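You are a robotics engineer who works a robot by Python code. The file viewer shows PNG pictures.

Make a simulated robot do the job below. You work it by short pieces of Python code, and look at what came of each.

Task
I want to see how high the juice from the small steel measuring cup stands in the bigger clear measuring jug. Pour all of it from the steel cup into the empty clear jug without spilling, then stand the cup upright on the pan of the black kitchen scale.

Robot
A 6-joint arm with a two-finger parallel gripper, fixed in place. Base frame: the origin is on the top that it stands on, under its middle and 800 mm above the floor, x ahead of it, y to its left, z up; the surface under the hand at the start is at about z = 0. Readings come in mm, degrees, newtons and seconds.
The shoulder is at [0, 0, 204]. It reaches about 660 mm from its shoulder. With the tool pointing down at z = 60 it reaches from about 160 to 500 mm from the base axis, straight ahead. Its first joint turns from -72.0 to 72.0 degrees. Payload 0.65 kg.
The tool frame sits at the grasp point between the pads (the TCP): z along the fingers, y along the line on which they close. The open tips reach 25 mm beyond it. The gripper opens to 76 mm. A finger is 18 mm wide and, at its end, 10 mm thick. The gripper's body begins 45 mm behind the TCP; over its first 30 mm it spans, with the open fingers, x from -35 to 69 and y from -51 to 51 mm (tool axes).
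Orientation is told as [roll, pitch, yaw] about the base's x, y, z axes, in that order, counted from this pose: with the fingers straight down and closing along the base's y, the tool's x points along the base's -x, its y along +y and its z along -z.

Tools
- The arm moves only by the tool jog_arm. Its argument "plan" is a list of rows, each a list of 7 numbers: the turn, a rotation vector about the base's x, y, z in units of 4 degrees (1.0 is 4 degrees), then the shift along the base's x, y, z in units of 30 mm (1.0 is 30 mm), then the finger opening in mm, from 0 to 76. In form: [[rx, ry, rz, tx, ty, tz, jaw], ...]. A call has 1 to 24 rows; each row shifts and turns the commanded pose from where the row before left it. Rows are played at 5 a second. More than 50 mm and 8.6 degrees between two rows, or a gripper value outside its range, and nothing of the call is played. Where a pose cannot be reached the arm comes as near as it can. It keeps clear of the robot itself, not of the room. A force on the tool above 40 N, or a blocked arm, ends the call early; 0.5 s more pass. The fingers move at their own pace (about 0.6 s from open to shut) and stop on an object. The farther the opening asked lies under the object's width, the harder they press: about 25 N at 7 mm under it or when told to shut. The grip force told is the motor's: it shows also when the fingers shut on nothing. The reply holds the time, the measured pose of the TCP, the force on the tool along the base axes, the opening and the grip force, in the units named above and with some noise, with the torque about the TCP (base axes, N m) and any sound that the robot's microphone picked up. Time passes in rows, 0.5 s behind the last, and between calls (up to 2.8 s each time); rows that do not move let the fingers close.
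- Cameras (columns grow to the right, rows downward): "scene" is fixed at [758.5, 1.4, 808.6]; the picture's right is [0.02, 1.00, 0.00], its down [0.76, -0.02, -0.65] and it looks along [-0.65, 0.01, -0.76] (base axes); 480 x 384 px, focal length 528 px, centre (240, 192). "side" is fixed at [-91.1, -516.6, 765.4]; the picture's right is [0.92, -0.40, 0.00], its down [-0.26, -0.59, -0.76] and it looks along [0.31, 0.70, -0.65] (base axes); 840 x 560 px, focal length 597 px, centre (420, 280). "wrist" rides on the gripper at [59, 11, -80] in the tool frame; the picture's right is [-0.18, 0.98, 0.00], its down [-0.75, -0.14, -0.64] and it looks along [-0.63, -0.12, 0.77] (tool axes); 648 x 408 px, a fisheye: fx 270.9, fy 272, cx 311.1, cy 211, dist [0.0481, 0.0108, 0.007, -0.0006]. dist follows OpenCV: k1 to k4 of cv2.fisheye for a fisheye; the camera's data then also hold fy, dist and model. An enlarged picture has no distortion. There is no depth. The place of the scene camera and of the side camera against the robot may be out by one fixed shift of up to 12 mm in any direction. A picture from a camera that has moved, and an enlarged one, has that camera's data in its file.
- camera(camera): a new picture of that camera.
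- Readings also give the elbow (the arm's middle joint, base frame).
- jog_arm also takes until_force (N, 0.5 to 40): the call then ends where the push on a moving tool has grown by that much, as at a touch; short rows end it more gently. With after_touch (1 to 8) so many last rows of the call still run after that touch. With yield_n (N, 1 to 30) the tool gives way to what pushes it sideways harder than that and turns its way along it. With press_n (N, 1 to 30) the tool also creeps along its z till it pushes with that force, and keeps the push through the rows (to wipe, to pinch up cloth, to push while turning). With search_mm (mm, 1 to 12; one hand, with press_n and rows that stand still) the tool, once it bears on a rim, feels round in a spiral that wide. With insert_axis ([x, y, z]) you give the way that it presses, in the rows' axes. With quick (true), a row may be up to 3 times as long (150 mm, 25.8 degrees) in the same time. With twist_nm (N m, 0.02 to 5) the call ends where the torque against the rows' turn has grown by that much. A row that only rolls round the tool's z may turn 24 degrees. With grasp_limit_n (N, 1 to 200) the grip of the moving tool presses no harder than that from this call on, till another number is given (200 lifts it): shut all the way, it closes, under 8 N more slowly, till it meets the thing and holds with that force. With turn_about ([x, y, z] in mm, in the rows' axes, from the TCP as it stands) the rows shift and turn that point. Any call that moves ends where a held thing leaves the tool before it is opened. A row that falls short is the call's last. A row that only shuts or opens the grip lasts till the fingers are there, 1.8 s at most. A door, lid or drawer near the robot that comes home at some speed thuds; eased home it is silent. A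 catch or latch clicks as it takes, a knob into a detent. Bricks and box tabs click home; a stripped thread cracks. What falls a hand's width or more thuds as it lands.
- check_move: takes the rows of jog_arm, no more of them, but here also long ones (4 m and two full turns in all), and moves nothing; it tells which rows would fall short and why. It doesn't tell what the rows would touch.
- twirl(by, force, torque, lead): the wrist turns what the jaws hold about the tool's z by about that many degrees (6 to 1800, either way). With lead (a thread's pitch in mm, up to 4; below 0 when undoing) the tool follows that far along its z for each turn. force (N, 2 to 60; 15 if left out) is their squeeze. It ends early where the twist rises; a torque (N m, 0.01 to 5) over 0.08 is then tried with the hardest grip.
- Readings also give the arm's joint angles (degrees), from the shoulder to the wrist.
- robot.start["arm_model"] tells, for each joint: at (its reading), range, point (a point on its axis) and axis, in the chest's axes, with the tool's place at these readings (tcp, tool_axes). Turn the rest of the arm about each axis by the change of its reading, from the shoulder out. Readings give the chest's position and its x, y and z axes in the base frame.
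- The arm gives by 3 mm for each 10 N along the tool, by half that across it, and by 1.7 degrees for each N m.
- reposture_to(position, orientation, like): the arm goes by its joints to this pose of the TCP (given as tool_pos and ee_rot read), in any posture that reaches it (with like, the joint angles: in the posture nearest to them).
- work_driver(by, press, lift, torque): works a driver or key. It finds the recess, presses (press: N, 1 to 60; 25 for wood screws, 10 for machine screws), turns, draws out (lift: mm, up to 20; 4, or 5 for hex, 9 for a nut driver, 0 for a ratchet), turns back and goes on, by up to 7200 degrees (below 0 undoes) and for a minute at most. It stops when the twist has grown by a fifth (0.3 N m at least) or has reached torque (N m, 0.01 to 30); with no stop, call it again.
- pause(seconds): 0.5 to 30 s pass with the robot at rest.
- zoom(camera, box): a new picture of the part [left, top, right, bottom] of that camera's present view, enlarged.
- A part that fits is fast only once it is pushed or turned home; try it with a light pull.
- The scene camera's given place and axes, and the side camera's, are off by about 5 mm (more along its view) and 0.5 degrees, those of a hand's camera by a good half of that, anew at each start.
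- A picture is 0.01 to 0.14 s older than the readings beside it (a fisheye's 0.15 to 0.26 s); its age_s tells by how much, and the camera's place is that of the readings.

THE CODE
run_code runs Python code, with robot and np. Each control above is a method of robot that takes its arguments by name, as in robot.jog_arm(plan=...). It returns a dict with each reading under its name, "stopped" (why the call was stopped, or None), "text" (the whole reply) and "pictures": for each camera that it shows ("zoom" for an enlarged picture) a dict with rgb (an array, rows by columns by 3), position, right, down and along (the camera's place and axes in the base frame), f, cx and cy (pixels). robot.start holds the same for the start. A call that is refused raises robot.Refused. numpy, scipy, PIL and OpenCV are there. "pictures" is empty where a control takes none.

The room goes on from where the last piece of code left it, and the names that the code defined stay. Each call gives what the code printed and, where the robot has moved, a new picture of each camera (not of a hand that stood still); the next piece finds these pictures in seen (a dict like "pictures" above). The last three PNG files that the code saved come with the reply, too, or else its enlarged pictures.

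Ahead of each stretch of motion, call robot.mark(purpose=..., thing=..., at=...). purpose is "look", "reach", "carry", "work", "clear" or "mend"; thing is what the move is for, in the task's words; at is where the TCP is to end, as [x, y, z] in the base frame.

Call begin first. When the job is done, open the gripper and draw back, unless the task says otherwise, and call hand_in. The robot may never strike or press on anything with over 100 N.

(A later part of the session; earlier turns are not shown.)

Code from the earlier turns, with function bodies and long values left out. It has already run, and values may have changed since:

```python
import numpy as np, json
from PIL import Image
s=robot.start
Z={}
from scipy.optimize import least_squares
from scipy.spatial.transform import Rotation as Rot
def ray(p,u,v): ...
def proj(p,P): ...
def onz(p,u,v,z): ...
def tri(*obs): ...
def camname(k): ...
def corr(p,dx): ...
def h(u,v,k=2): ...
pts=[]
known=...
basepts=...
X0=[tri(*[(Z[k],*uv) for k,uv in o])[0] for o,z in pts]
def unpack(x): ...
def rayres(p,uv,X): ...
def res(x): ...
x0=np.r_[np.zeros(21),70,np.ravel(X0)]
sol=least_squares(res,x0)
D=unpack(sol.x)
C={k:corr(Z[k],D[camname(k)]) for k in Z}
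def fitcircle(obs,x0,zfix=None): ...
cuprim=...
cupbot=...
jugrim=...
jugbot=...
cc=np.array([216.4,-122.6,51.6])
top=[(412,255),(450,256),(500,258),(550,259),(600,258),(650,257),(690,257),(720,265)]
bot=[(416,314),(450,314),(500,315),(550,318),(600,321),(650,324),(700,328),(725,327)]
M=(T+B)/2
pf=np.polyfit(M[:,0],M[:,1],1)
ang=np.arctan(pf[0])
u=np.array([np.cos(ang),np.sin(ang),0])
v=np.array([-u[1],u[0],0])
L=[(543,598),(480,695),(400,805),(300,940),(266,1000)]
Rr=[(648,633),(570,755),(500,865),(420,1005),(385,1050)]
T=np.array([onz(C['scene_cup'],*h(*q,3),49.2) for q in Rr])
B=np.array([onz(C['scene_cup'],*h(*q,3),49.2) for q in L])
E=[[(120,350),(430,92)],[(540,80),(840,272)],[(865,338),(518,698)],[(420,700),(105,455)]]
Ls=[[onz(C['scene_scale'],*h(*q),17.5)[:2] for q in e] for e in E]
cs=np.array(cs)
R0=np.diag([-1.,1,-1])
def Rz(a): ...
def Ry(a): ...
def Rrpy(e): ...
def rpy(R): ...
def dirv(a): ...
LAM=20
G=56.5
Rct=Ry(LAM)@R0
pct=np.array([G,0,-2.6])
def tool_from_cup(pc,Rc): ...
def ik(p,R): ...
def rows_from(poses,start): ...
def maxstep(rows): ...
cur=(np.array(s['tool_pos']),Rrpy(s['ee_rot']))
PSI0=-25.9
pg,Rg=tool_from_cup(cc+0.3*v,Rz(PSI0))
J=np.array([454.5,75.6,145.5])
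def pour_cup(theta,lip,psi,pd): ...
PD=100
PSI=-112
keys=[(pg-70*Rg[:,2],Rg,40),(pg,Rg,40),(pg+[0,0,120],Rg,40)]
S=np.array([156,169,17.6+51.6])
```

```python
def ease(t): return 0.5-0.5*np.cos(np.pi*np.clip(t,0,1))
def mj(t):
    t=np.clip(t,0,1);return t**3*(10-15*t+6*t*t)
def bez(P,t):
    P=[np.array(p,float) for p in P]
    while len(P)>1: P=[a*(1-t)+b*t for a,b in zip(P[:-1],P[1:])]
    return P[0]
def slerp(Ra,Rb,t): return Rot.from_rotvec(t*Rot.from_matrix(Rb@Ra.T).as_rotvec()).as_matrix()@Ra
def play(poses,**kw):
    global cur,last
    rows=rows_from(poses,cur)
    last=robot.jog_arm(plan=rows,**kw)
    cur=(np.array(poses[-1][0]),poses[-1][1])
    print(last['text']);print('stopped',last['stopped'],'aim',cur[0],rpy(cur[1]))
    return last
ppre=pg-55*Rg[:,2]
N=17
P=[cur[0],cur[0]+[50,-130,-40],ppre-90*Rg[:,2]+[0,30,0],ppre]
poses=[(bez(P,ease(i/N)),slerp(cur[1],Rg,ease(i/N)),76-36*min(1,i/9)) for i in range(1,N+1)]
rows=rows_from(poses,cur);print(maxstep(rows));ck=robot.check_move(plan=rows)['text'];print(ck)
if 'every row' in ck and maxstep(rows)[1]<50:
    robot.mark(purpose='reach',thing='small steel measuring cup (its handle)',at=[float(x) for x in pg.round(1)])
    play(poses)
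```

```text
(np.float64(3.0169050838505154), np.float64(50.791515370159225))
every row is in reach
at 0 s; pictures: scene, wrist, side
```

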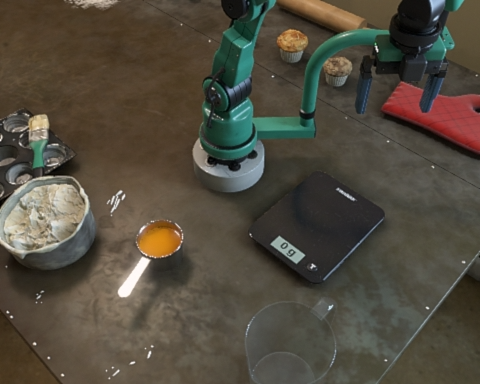

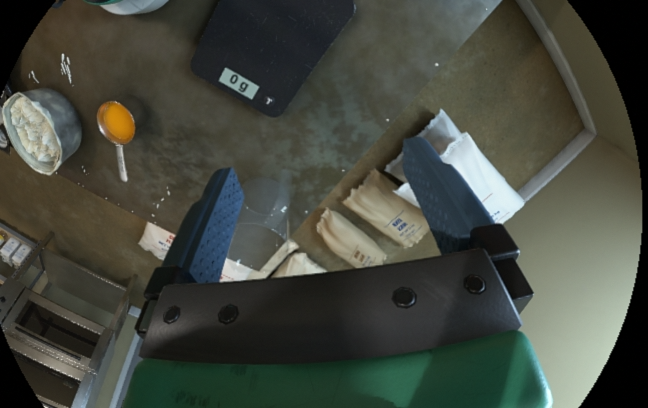

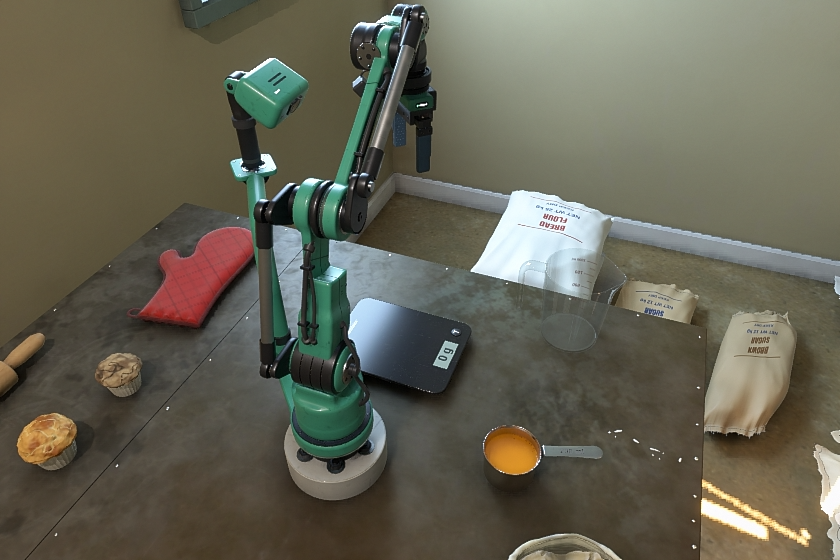

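```python
N=19
poses=[(bez(P,ease(i/N)),slerp(cur[1],Rg,ease(i/N)),76-36*min(1,i/9)) for i in range(1,N+1)]
robot.mark(purpose='reach',thing='small steel measuring cup (its handle)',at=[float(x) for x in pg.round(1)])
play(poses)
print(ik(*cur))
Z['w_pre']=robot.zoom(camera='wrist',box=[190,20,430,260])['pictures']['zoom']
Z['side_pre']=robot.zoom(camera='side',box=[470,380,650,500])['pictures']['zoom']
Image.fromarray(Z['w_pre']['rgb']).save('a.png');Image.fromarray(Z['side_pre']['rgb']).save('b.png')
```

```text
time_s: 4.1
tool_pos: [285.3, -154.2, 100.5]
ee_rot: [-0.1, 20.0, -26.0]
force: [0.6, -0.5, 0.0]
wrist_torque: [0.02, 0.0, -0.01]
grip_width: 39.8
finger_force: 0.1
joint angles: [28.2, 34.5, 0.0, 123.8, -0.9, 109.9, -2.5]
elbow: [100.4, -54.4, 370.0]
joints allow a turn about the tool's z of: [170.0, -170.0]
chest position: [1.3, 0.1, 204.8]
chest axes: [[1.0, 0.0, 0.0], [0.0, 1.0, 0.0], [0.0, 0.0, 1.0]]
stopped None aim [ 284.28 -155.23  100.68] [ -0.   20.  -25.9]
[ 28.23  34.91 123.82  -0.85 109.98  -2.48 285.52]
at 4 s; pictures: scene, wrist, side, a.png, b.png
```

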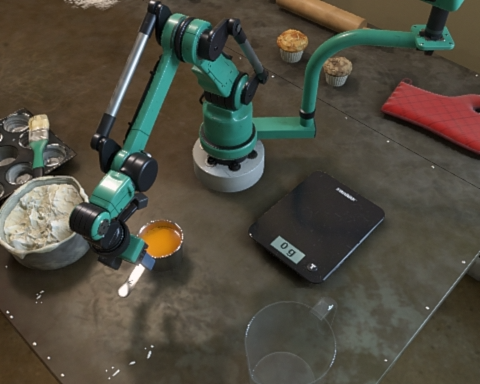

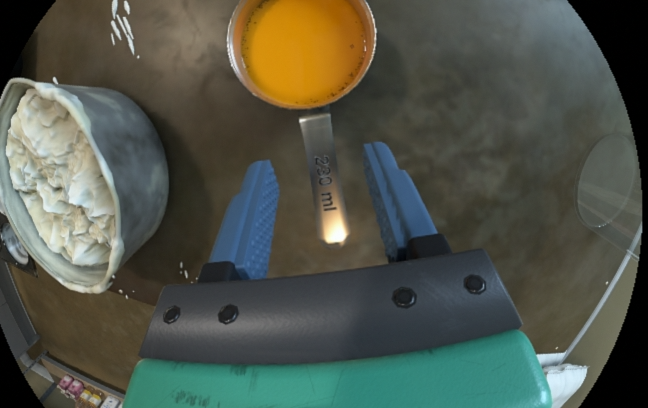

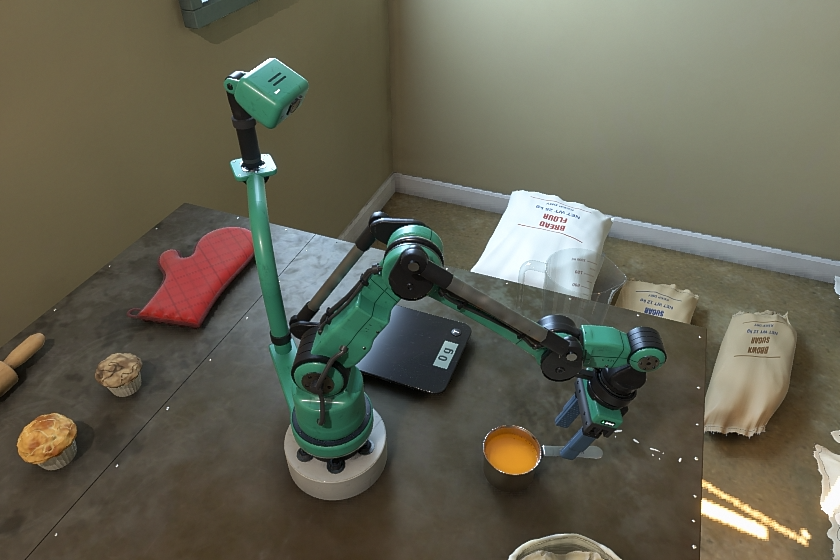

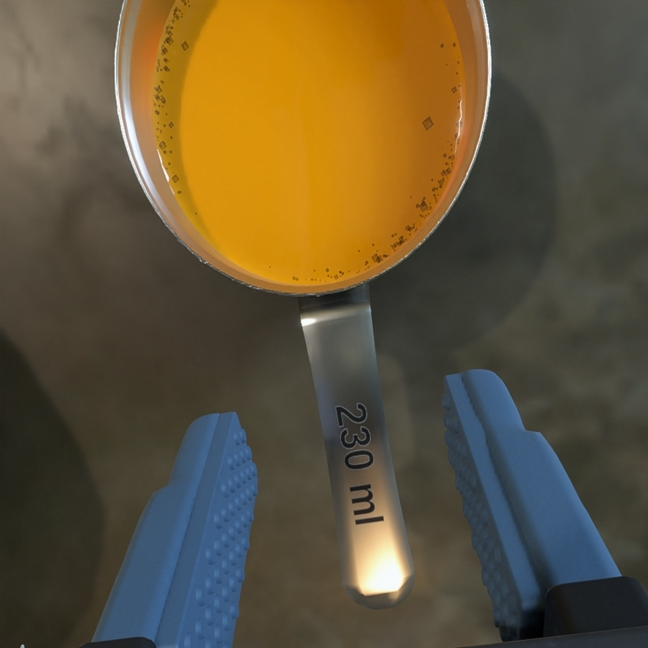

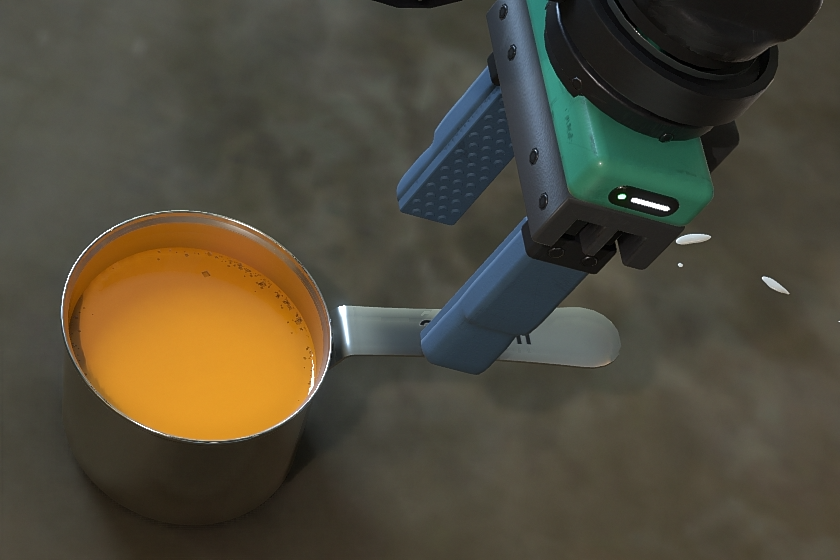

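```python
Rs=Rrpy(s['ee_rot'])
Dw_tool=np.r_[Rs.T@D['wrist'][:3],Rs.T@D['wrist'][3:]]
def wcorr(p,r):
    R=Rrpy(r['ee_rot']);return corr(p,np.r_[R@Dw_tool[:3],R@Dw_tool[3:]])
r_pre=last;pm=np.array(last['tool_pos']);Rm=Rrpy(last['ee_rot'])
for name,W in (('corr',wcorr(Z['w_pre'],last)),('raw',Z['w_pre'])):
    print(name,'finger tips pred',proj(W,[pm+Rm@[9,-19.9,25],pm+Rm@[9,19.9,25]]).ravel(),'seen (236,412),(445,375)')
    for a,b in [((302,324),(371,309)),((318,410),(383,400)),((334,500),(399,490)),((343,580),(413,570))]:
        A=onz(W,*a,49.2)-cc;B=onz(W,*b,49.2)-cc;print(np.array([A@u,A@v,B@u,B@v,(A+B)@v/2]))
    Q=np.array([onz(W,*q,51.6)[:2] for q in [(123,0),(114,80),(135,175),(200,261),(300,296),(400,264),(465,180),(491,70),(485,0)]])
    so=least_squares(lambda x:np.linalg.norm(Q-x[:2],axis=1)-x[2],[216,-122,40]);print(so.x,(so.x[:2]-cc[:2])@u[:2],(so.x[:2]-cc[:2])@v[:2])
Cs=corr(Z['side_pre'],D['side'])
print('side far finger pred',proj(Cs,[pm+Rm@[9,19.9,25],pm+Rm@[-9,19.9,25]]).ravel(),'seen (401,211),(453,225)')
print('rim',proj(Cs,[cc+39.8*u,cc-39.8*u]).ravel())
```

```text
corr finger tips pred [242.17 423.36 441.42 390.51] seen (236,412),(445,375)
[42.42 -6.37 41.95 10.3   1.96]
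[63.12 -6.25 63.32 10.07  1.91]
[87.02 -6.3  86.88 10.88  2.29]
[110.3   -7.78 110.    11.61   1.91]
[ 215.14 -119.98   39.28] -2.273405713176885 1.8105869521591667
raw finger tips pred [224.57 409.51 425.47 375.34] seen (236,412),(445,375)
[45.92 -3.32 45.46 13.27  4.97]
[66.54 -3.22 66.77 13.04  4.91]
[90.37 -3.29 90.29 13.83  5.27]
[113.62  -4.79 113.41  14.56   4.88]
[ 219.91 -118.84   39.03] 1.5155057947479265 4.909985209290977
side far finger pred [399.69 209.6  454.06 224.17] seen (401,211),(453,225)
rim [330.71 326.47  60.91 317.58]
at 4 s; pictures: none, as the robot has not moved
```

```python
Z['scene_pre']=robot.zoom(camera='scene',box=[95,212,205,300])['pictures']['zoom']
Image.fromarray(Z['scene_pre']['rgb']).resize((1440,1152),Image.LANCZOS).save('a.png')
Z['w_pre_jug']=robot.zoom(camera='wrist',box=[540,120,640,270])['pictures']['zoom']
Image.fromarray(Z['w_pre_jug']['rgb']).save('b.png')
Z['w_pre_full']=robot.camera(camera='wrist')['pictures']['wrist']
Image.fromarray(Z['w_pre_full']['rgb']).resize((1944,1224),Image.LANCZOS).save('c.png')
```

```text
at 4 s; pictures: a.png, b.png, c.png
```

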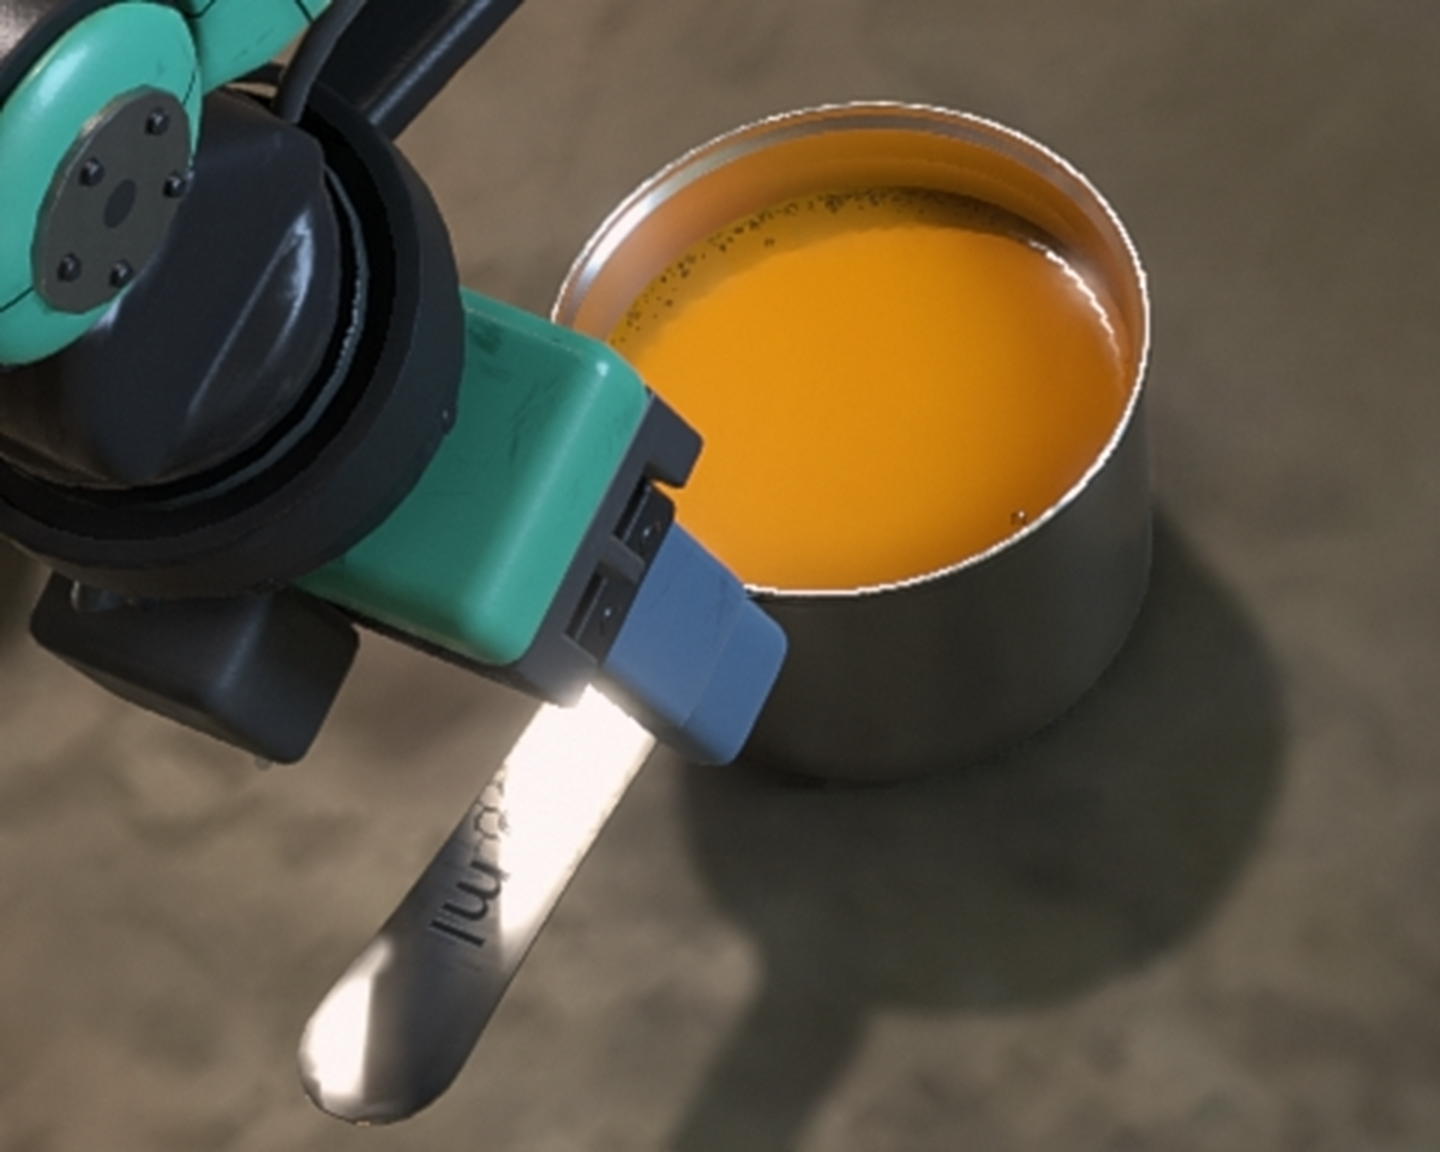

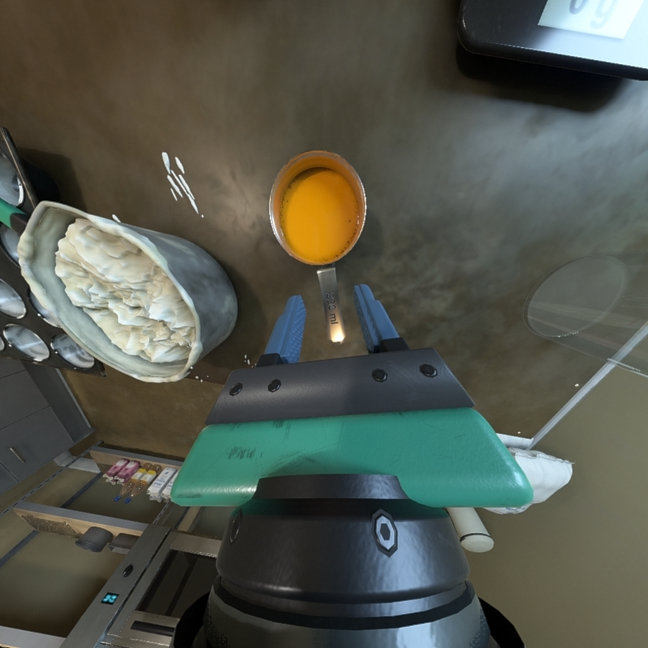

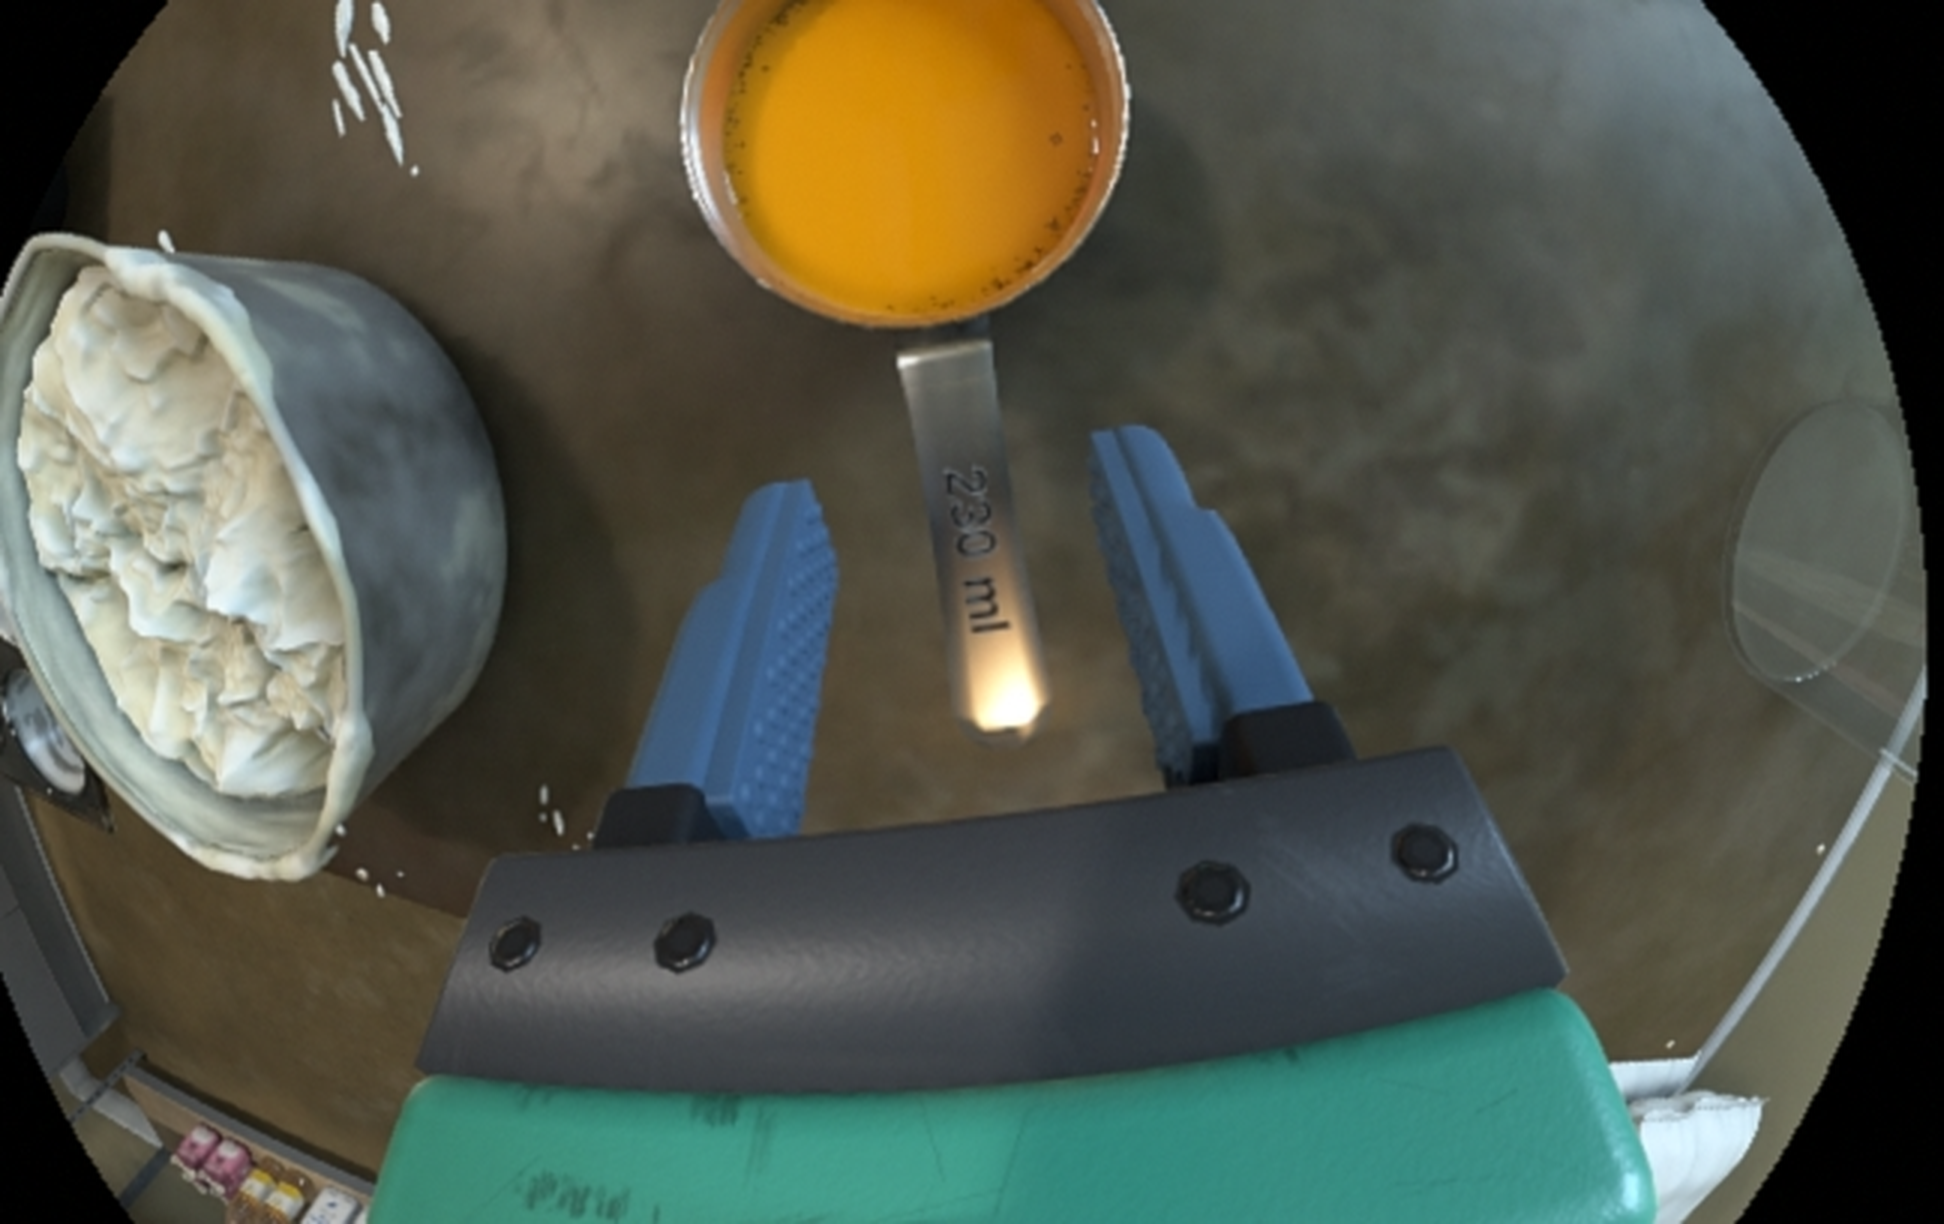

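```python
Rof={'w_cup':Rs,'w_scale':Rs,'w_pre':Rm,'w_pre_full':Rm,'w_pre_jug':Rm}
pts2=[(list(o),z) for o,z in pts]
pts2[8][0].append(('w_pre_full',h(415,170,3)))
pts2.append(([('scene_drops',h(222,331)),('w_pre_full',h(591,833,3)),('w_cup',(198.5,450.5))],0))
pts2.append(([('side_cup',(247,217)),('w_pre',(428,123)),('scene_pre',h(1019,518,3))],None))
known2=known+[('side_pre',(401,211),pm+Rm@[9,19.9,25]),('side_pre',(453,225),pm+Rm@[-9,19.9,25])]
knownw=[('w_pre',(236,412),pm+Rm@[9,-20.3,25]),('w_pre',(445,375),pm+Rm@[9,20.3,25])]
rim2=cuprim+[('w_pre',q) for q in [(123,0),(114,80),(135,175),(200,261),(300,296),(400,264),(465,180),(491,70),(485,0)]]+[('w_pre_jug',(315,150))]
hed=[('side_cup',(450,256),1),('side_cup',(500,258),1),('side_cup',(450,314),-1),('side_cup',(500,315),-1),('scene_cup',h(570,755,3),1),('scene_cup',h(480,695,3),-1),('w_pre',(318,410),-1),('w_pre',(383,400),1),('w_pre',(302,324),-1),('w_pre',(371,309),1)]
X0=[tri(*[(Z[k],*uv) for k,uv in o])[0] for o,z in pts2]
def cams(x):
    D=unpack(x);C={}
    for k in Z:
        if camname(k)=='wrist':
            if k in Rof: C[k]=corr(Z[k],np.r_[Rof[k]@x[12:15],Rof[k]@x[15:18]])
        else: C[k]=corr(Z[k],D[camname(k)])
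    return C
def res2(x):
    r=list(x[0:3]/4)+list(x[3:6]/.4)+list(x[6:9]/4)+list(x[9:12]/.4)+list(x[12:15]/2.2)+list(x[15:18]/.3)+list(x[18:21]/6)
    C=cams(x);cx=x[22:29]
    for i,(o,z) in enumerate(pts2):
        X=x[29+3*i:32+3*i]
        for k,uv in o: r+=list(rayres(C[k],uv,X)/.5)
        if z is not None: r.append((X[2]-z)/.7)
    for k,uv,X in known2: r+=list(rayres(C[k],uv,np.array(X))/.8)
    for k,uv,X in knownw: r+=list(rayres(C[k],uv,np.array(X))/.3)
    for k,uv in basepts: r.append((np.linalg.norm(onz(C[k],*uv,0)[:2])-x[21])/1.5)
    for k,uv in rim2: r.append((np.linalg.norm(onz(C[k],*uv,cx[2])[:2]-cx[:2])-cx[3])/.5)
    for k,uv,sg in hed: r.append(((onz(C[k],*uv,cx[4])-cc)@v-cx[5]-sg*cx[6])/.4)
    return np.array(r)
sol2=least_squares(res2,np.r_[np.zeros(21),72,216.4,-122.6,51.6,39.8,49.2,0,8.3,np.ravel(X0)])
D=unpack(sol2.x);Dw_tool=sol2.x[12:18];C=cams(sol2.x);cx=sol2.x[22:29]
print(D,sol2.cost,np.abs(sol2.fun).max());print(cx,(cx[:3]-cc)@u,(cx[:3]-cc)@v);print(sol2.x[29:].reshape(-1,3)[-6:])
print('jug',fitcircle(jugrim,[430,80,140,60])[0])
W=C['w_pre']
for a,b in [((302,324),(371,309)),((318,410),(383,400)),((334,500),(399,490)),((343,580),(413,570))]:
    A=onz(W,*a,cx[4])-cc;B=onz(W,*b,cx[4])-cc;print(np.array([A@u,A@v,B@u,B@v,(A+B)@v/2]))
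print('tool now u,v',(pm-cc)@u,(pm-cc)@v,'aim',(cur[0]-cc)@u,(cur[0]-cc)@v)
for i in range(3):
    r=robot.camera(camera='wrist');print({k:r.get(k) for k in('time_s','tool_pos','ee_rot','force')},r['pictures']['wrist']['position'])
```

```text
{'scene': array([ -7.9 ,  -0.38, -13.26,   0.07,  -0.07,  -0.46]), 'side': array([-3.02,  5.52, -8.27,  0.38, -0.24,  0.03]), 'wrist': array([ 0.91, -2.5 , -2.16,  0.12,  0.42,  0.24])} 48.08449351586687 2.8043105441864213
[ 216.69 -120.9    51.61   39.7    49.63    1.88    8.34] -0.4871935498515276 1.6574704810230079
[[ 194.86   89.42   18.36]
 [ 211.71   72.51   18.63]
 [ 254.22  115.52   18.45]
 [ 236.99  132.04   18.37]
 [ 305.15 -318.6    -0.3 ]
 [ 234.88  -98.84   36.34]]
jug [454.48  76.48 145.61  59.07]
[44.68 -6.54 44.26 10.28  1.87]
[65.55 -6.49 65.82  9.97  1.74]
[89.62 -6.62 89.58 10.7   2.04]
[113.04  -8.19 112.86  11.35   1.58]
tool now u,v 75.78310319017088 1.6405093318575785 aim 75.31110232751901 0.27107310008490615
{'time_s': None, 'tool_pos': None, 'ee_rot': None, 'force': None} [ 261.8 -130.8  196.2]
{'time_s': None, 'tool_pos': None, 'ee_rot': None, 'force': None} [ 261.8 -130.8  196.2]
{'time_s': None, 'tool_pos': None, 'ee_rot': None, 'force': None} [ 261.8 -130.8  196.2]
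at 4 s; pictures: none, as the robot has not moved
```

```python
p1=cur[0]+54.7*Rg[:,2]-1.0*u+0.1*v
N=6
poses=[(cur[0]+(p1-cur[0])*ease(i/N),Rg,40 if i<3 else 30) for i in range(1,N+1)]
poses+=[(p1,Rg,22),(p1,Rg,0),(p1,Rg,0),(p1,Rg,0)]
robot.mark(purpose='reach',thing='small steel measuring cup (its handle)',at=[float(x) for x in p1.round(1)])
r_grasp=play(poses)
Z['w_g']=robot.zoom(camera='wrist',box=[170,0,450,280])['pictures']['zoom']
Z['side_g']=robot.zoom(camera='side',box=[470,380,650,500])['pictures']['zoom']
Image.fromarray(Z['w_g']['rgb']).save('a.png');Image.fromarray(Z['side_g']['rgb']).save('b.png')
```

```text
time_s: 7.1
tool_pos: [267.4, -145.7, 49.6]
ee_rot: [-0.1, 20.0, -26.0]
force: [-0.9, -1.0, -0.1]
mean force: [0.1, 0.15, -0.11]
wrist_torque: [-0.01, -0.02, 0.02]
grip_width: 17.1
finger_force: 25.0
joint angles: [28.2, 40.3, 0.0, 138.8, -0.9, 109.9, -2.4]
elbow: [113.6, -61.8, 361.5]
joints allow a turn about the tool's z of: [170.0, -170.0]
chest position: [1.3, 0.1, 204.8]
chest axes: [[1.0, 0.0, 0.0], [0.0, 1.0, 0.0], [0.0, 0.0, 1.0]]
stopped None aim [ 266.59 -146.53   49.28] [ -0.   20.  -25.9]
at 7 s; pictures: scene, wrist, side, a.png, b.png
```

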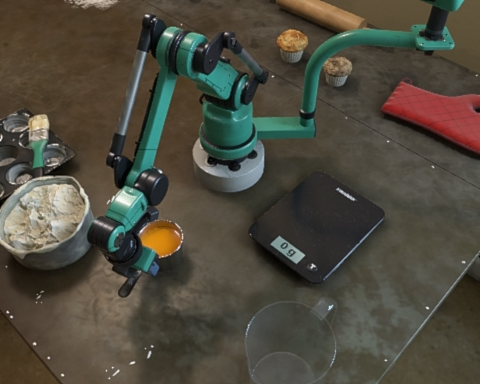

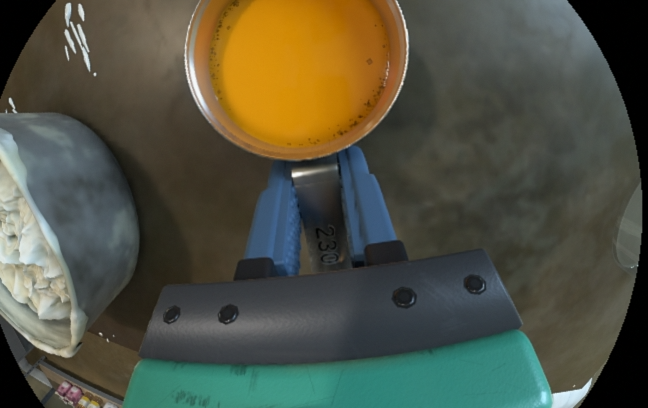

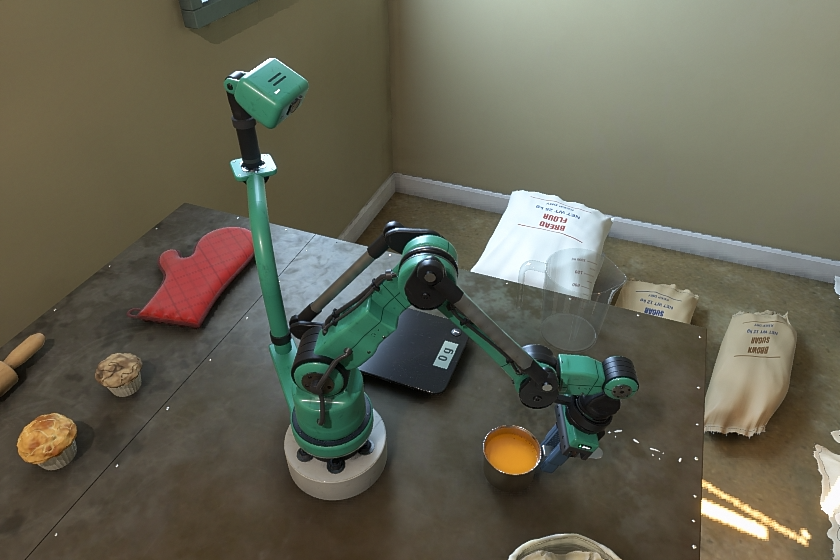

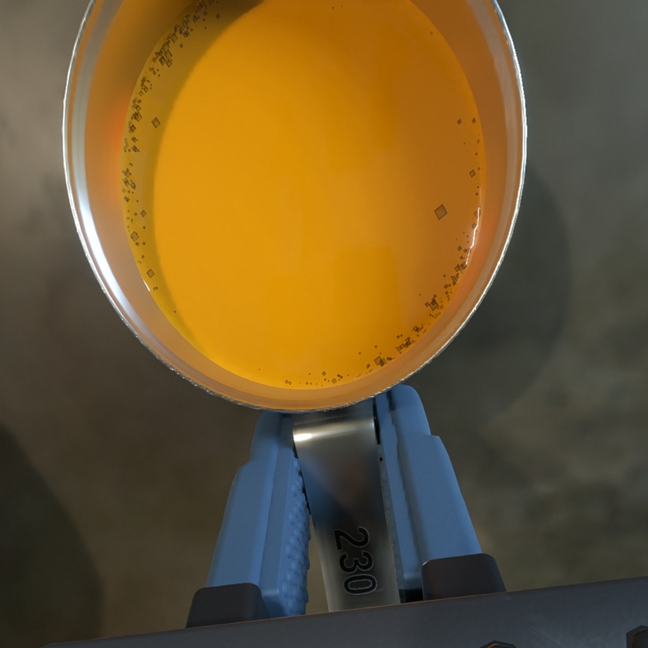

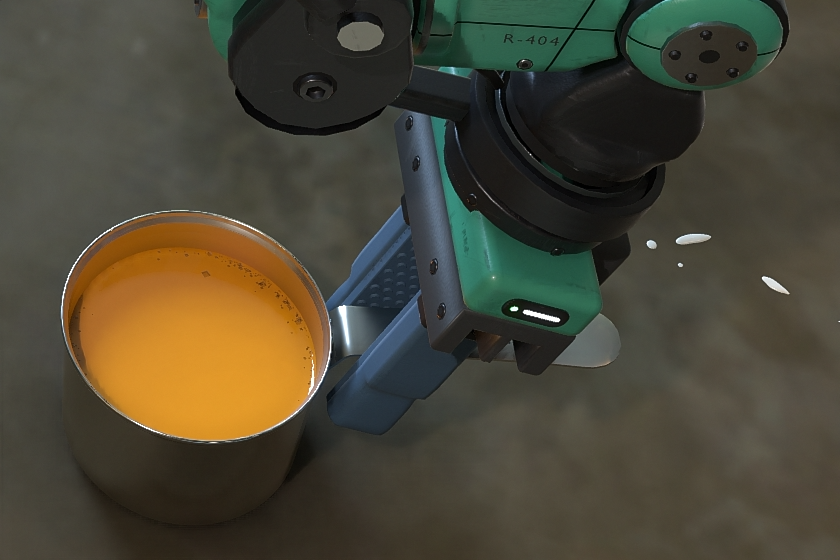

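```python
p2=cur[0]+[0,0,25]
N=5
poses=[(cur[0]+(p2-cur[0])*ease(i/N),Rg,0) for i in range(1,N+1)]
robot.mark(purpose='carry',thing='small steel measuring cup',at=[float(x) for x in p2.round(1)])
r_lift=play(poses)
Z['w_l']=robot.zoom(camera='wrist',box=[170,0,450,280])['pictures']['zoom']
Z['side_l']=robot.zoom(camera='side',box=[470,380,650,500])['pictures']['zoom']
Image.fromarray(Z['w_l']['rgb']).save('a.png');Image.fromarray(Z['side_l']['rgb']).save('b.png')
```

```text
time_s: 8.5
tool_pos: [267.0, -146.5, 74.8]
ee_rot: [0.0, 19.7, -25.9]
force: [0.4, 0.5, -2.3]
wrist_torque: [-0.05, -0.07, 0.0]
grip_width: 17.1
finger_force: 25.4
joint angles: [28.4, 34.8, 0.0, 133.3, -0.9, 109.7, -2.7]
elbow: [101.0, -54.4, 366.1]
joints allow a turn about the tool's z of: [170.0, -170.0]
chest position: [1.3, 0.1, 204.8]
chest axes: [[1.0, 0.0, 0.0], [0.0, 1.0, 0.0], [0.0, 0.0, 1.0]]
stopped None aim [ 266.59 -146.53   74.28] [ -0.   20.  -25.9]
at 9 s; pictures: scene, wrist, side, a.png, b.png
```

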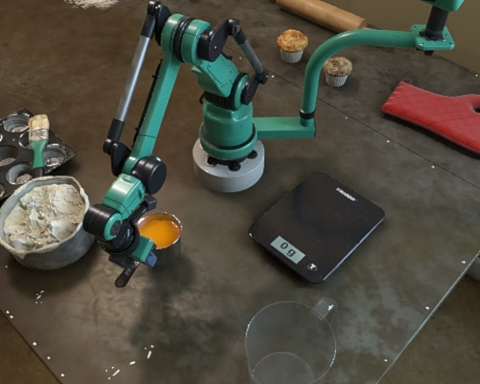

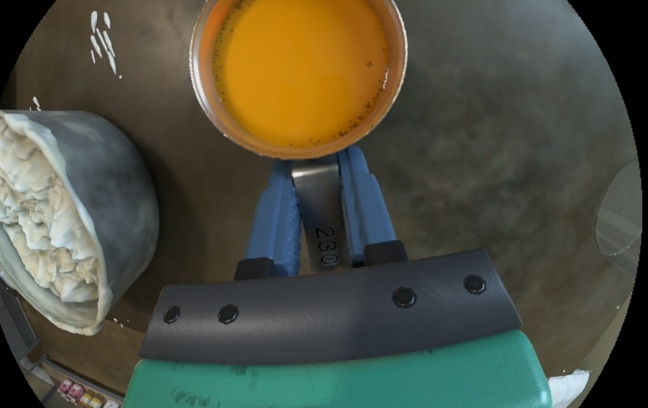

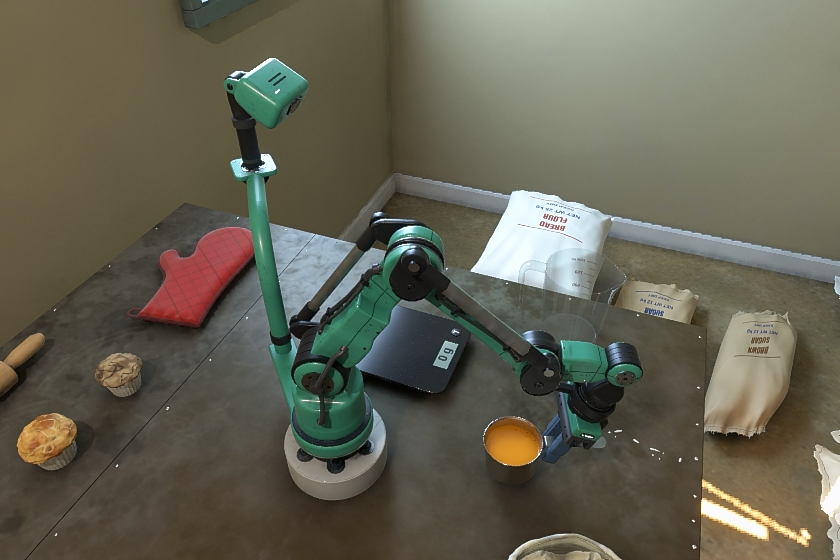

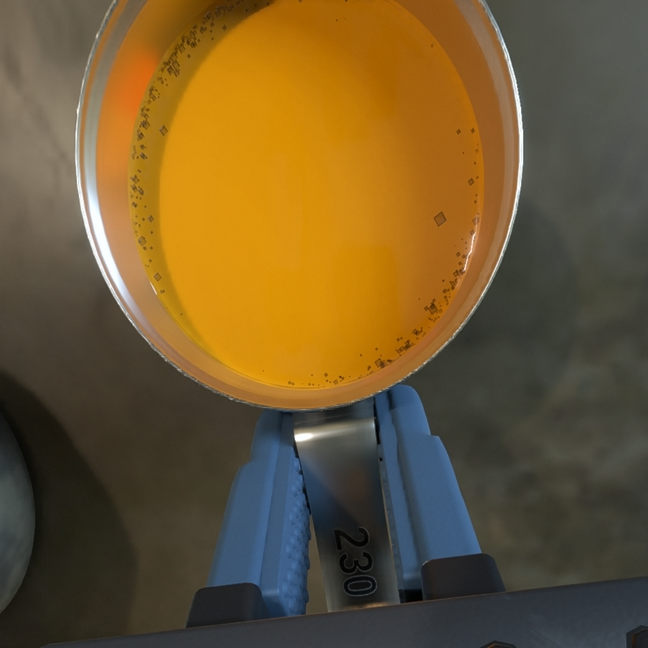

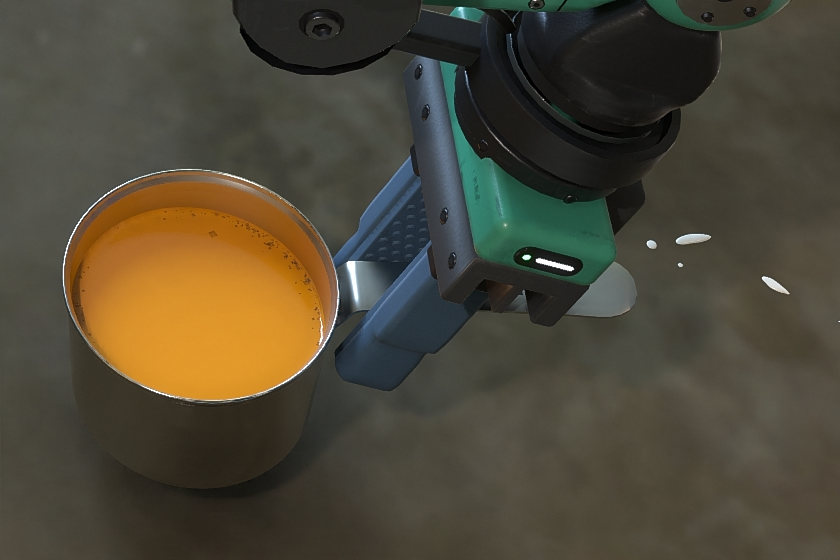

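```python
pmg=np.array(r_grasp['tool_pos']);Rmg=Rrpy(r_grasp['ee_rot'])
cc2=cx[:3].copy()
c_t0=Rmg.T@(cc2-pmg); Rtc0=Rmg.T@Rz(PSI0)   # cup in tool frame at grasp
def cup_in_tool(x):
    Rd=Ry(x[0]);return Rd@c_t0+[x[1],x[2],x[3]],Rd@Rtc0
def fit_cup(r,obs):
    pm=np.array(r['tool_pos']);Rm=Rrpy(r['ee_rot'])
    CC={k:(wcorr(Z[k],r) if camname(k)=='wrist' else corr(Z[k],D[camname(k)])) for k in {k for k,_ in obs}}
    def f(x):
        c,Rc=cup_in_tool(x);c=pm+Rm@c;n=(Rm@Rc)[:,2];out=[]
        for k,uv in obs:
            o,d=ray(CC[k],*uv);X=o+d*((c-o)@n)/(d@n);out.append((np.linalg.norm(X-c)-39.7)/(.3 if k[0]=='w' else .7))
        return out+list(x[1:]/.5)
    so=least_squares(f,np.zeros(4));c,Rc=cup_in_tool(so.x)
    print('droop',so.x,'cost',round(so.cost,1),'centre',pm+Rm@c,'axis',(Rm@Rc)[:,2],'tilt',np.degrees(np.arccos((Rm@Rc)[2,2])))
    return so.x
fit_cup(r_grasp,[('w_g',q) for q in [(89,0),(62,140),(85,258),(160,360),(300,412),(420,370),(495,275),(527,130),(497,0)]])
xl=fit_cup(r_lift,[('w_l',q) for q in [(104,0),(75,145),(97,260),(165,360),(305,410),(420,369),(493,275),(523,135),(488,0)]])
fit_cup(r_lift,[('side_l',q) for q in [(63,268),(185,169),(339,300),(215,404)]])
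fit_cup(r_grasp,[('side_g',q) for q in [(61,308),(180,210),(332,340),(212,443)]])
Cs=corr(Z['side_l'],D['side'])
for a in (0,-2,-4,-6):
    c,Rc=cup_in_tool([a,0,0,0]);pm_=np.array(r_lift['tool_pos']);Rm_=Rrpy(r_lift['ee_rot'])
    print(a,proj(Cs,pm_+Rm_@(c+Rc@[125.5,0,-2.2])))
print(proj(Cs,pmg+Rmg@(c_t0+Rtc0@[125.5,0,-2.2])),'seen 621,342 -> 637,292')
```

```text
droop [ 0.87 -1.72 -0.02 -1.01] cost 9.8 centre [ 218.47 -121.78   52.82] axis [ 0.01 -0.01  1.  ] tilt 0.8669081193069365
droop [-1.56 -1.46  0.81 -0.48] cost 10.6 centre [ 217.96 -121.68   74.93] axis [-0.03  0.01  1.  ] tilt 1.8613025577276034
droop [-3.93  0.45  0.02  0.2 ] cost 1.4 centre [ 215.83 -121.53   72.6 ] axis [-0.07  0.03  1.  ] tilt 4.2324826456861215
droop [-0.21 -0.02 -0.04  0.  ] cost 0.2 centre [ 216.68 -120.93   51.39] axis [-0.  0.  1.] tilt 0.2132934768005018
0 [[641.2  290.87]]
-2 [[642.72 285.89]]
-4 [[643.96 280.89]]
-6 [[644.9  275.88]]
[[623.11 340.08]] seen 621,342 -> 637,292
at 9 s; pictures: none, as the robot has not moved
```

```python
def set_grip(x):
    global Rct,pct
    c,Rc=cup_in_tool(x);Rct=Rc.T;pct=-Rc.T@c
set_grip([-2.8,0,0.4,0.3]);print(pct,rpy(Rct))
J=np.array([454.5,76.2,145.6])
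aa=np.radians(np.arange(0,360,8))
cupP=np.vstack([np.c_[r*np.cos(aa),r*np.sin(aa),np.full_like(aa,w)] for r,w in [(40,0),(39,-8),(38.5,-16),(38,-24),(37.6,-32),(37.2,-40),(37,-46),(36.5,-52),(30,-52),(24,-52),(18,-52),(12,-52),(5,-52)]]+[np.array([[x,y,-2.5] for x in np.arange(44,127,6) for y in(-10,10)])])
def box(x,y,z,st=6): return np.array([[a,b,c] for a in np.linspace(*x,int((x[1]-x[0])/st)+2) for b in np.linspace(*y,int((y[1]-y[0])/st)+2) for c in np.linspace(*z,int((z[1]-z[0])/st)+2)])
handP=np.vstack([box((-10.5,10.5),(-22,22),(-45,25)),box((-18,18),(-46,46),(-85,-45)),box((-35,0),(-18,18),(-85,-45)),box((45,82),(-6,28),(-110,-70)),box((-36,36),(-36,36),(-130,-85),9),box((-45,45),(-45,45),(-205,-130),12)])
a2=np.arange(0,360,3.);sp=np.exp(-(((a2+46+180)%360-180)/16)**2)
jugP=np.vstack([np.c_[J[0]+(58.5-0.07*dz+13*sp*max(0,1-dz/30))*np.cos(np.radians(a2)),J[1]+(58.5-0.07*dz+13*sp*max(0,1-dz/30))*np.sin(np.radians(a2)),J[2]-dz+3*sp] for dz in range(0,146,6)]+[(box((58,104),(-12,12),(-90,0))@Rz(134).T)+J])
from scipy.spatial import cKDTree
jt=cKDTree(jugP)
def clear(pc,Rc):
    p,R=tool_from_cup(pc,Rc)
    return round(float(jt.query(cupP@Rc.T+pc)[0].min()),1),round(float(jt.query(handP@R.T+p)[0].min()),1)
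for th in (0,10,20,30,40,50,60,70,80,90,100,110,115,120):
    off=np.interp(th,[0,20,70],[-14,-9,-2])
    for hz in range(-10,80):
        c=clear(*pour_cup(th,J+off*dirv(PD)+[0,0,hz],PSI,PD))
        if min(c)>=11 and min(clear(*pour_cup(th,J+off*dirv(PD)+[0,0,hz+8],PSI,PD)))>=11: print(th,round(off),hz,c);break
```

```text
[56.57 -0.56 -1.73] [-0.1  22.8  -0.11]
0 -14 66 (11.2, 51.5)
10 -12 58 (11.1, 53.9)
20 -9 53 (11.7, 58.7)
30 -8 48 (11.8, 63.4)
40 -6 43 (11.7, 67.6)
50 -5 37 (11.2, 70.2)
60 -3 31 (11.4, 72.3)
70 -2 24 (11.5, 72.7)
80 -2 16 (11.4, 71.3)
90 -2 7 (11.4, 59.5)
100 -2 -3 (11.1, 42.1)
110 -2 -10 (14.1, 29.5)
115 -2 -10 (18.5, 24.4)
120 -2 -10 (23.0, 20.4)
at 9 s; pictures: none, as the robot has not moved
```

```python
from scipy.interpolate import PchipInterpolator as PC
f_off=PC([0,20,70,125],[-16,-10,-3,-2]);f_hz=PC([0,20,40,60,80,100,125],[69,56,45,33,22,16,16])
def pourpose(th): return pour_cup(th,J+float(f_off(th))*dirv(PD)+[0,0,float(f_hz(th))],PSI,PD)
def cup_from_tool(p,R):
    Rc=R@Rct.T;return p-Rc@pct,Rc
c0,Rc0=cup_from_tool(*cur);c1,Rc1=pourpose(0)
tilt0=Rot.from_matrix(Rz(-PSI0)@Rc0).as_rotvec()
P=[c0,c0+[15,5,110],c1+[-90,-95,15],c1]
N=22;poses=[];cl=[]
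for i in range(1,N+1):
    t=ease(i/N);pc=bez(P,t)
    Rc=Rz(PSI0+(PSI-PSI0)*t)@Rot.from_rotvec(tilt0*(1-ease(i/12))).as_matrix()
    p,R=tool_from_cup(pc,Rc);poses.append((p,R,0));cl.append(min(clear(pc,Rc)))
print(cl);print(np.array([ik(p,R) for p,R,_ in poses])[::3])
rows=rows_from(poses,cur);print(maxstep(rows));ck=robot.check_move(plan=rows)['text'];print(ck)
if 'every row' in ck and min(cl)>12:
    robot.mark(purpose='carry',thing='small steel measuring cup, to the clear measuring jug',at=[float(x) for x in poses[-1][0].round(1)])
    r_c=play(poses)
    Z['w_c']=robot.zoom(camera='wrist',box=[170,0,450,280])['pictures']['zoom']
    Z['side_c']=robot.zoom(camera='side',box=[490,200,730,360])['pictures']['zoom']
    Z['scene_c']=robot.zoom(camera='scene',box=[180,244,355,384])['pictures']['zoom']
    Image.fromarray(Z['w_c']['rgb']).save('a.png');Image.fromarray(Z['side_c']['rgb']).save('b.png');Image.fromarray(Z['scene_c']['rgb']).resize((960,768),Image.LANCZOS).save('c.png')
```

```text
[179.9, 181.6, 184.0, 186.4, 187.5, 187.3, 183.6, 170.8, 156.3, 138.8, 118.8, 97.3, 75.5, 54.7, 36.3, 23.0, 19.8, 19.2, 17.3, 15.5, 14.6, 14.3]
[[ 28.45  34.97 132.86  -0.77 110.03  -2.24 262.74]
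 [ 29.77  32.18 126.66   1.1  110.67   3.19 271.56]
 [ 31.05  30.01 115.06   5.72 111.03  15.74 294.78]
 [ 30.05  31.57 102.38  12.66 108.89  34.97 326.04]
 [ 25.86  35.16  92.67  19.01 102.82  57.46 350.68]
 [ 19.78  38.11  88.05  22.29  94.92  78.42 362.62]
 [ 14.38  39.55  87.32  22.76  88.62  93.53 365.73]
 [ 12.23  39.96  87.54  22.51  86.29  99.12 366.01]]
(np.float64(6.131650042748), np.float64(20.329566207430652))
every row is in reach
time_s: 13.5
tool_pos: [443.0, -31.9, 214.2]
ee_rot: [0.0, 22.9, -112.0]
force: [-0.5, 0.4, -1.7]
wrist_torque: [-0.06, 0.03, 0.01]
grip_width: 17.1
finger_force: 24.8
joint angles: [12.4, 40.1, 0.0, 87.3, 22.7, 86.3, 98.8]
elbow: [126.1, -28.3, 356.9]
joints allow a turn about the tool's z of: [70.0, -270.0]
chest position: [1.3, 0.1, 204.8]
chest axes: [[1.0, 0.0, 0.0], [0.0, 1.0, 0.0], [0.0, 0.0, 1.0]]
stopped None aim [442.48 -30.99 212.87] [  -0.1    22.8  -112.11]
at 14 s; pictures: scene, wrist, side, a.png, b.png, c.png
```

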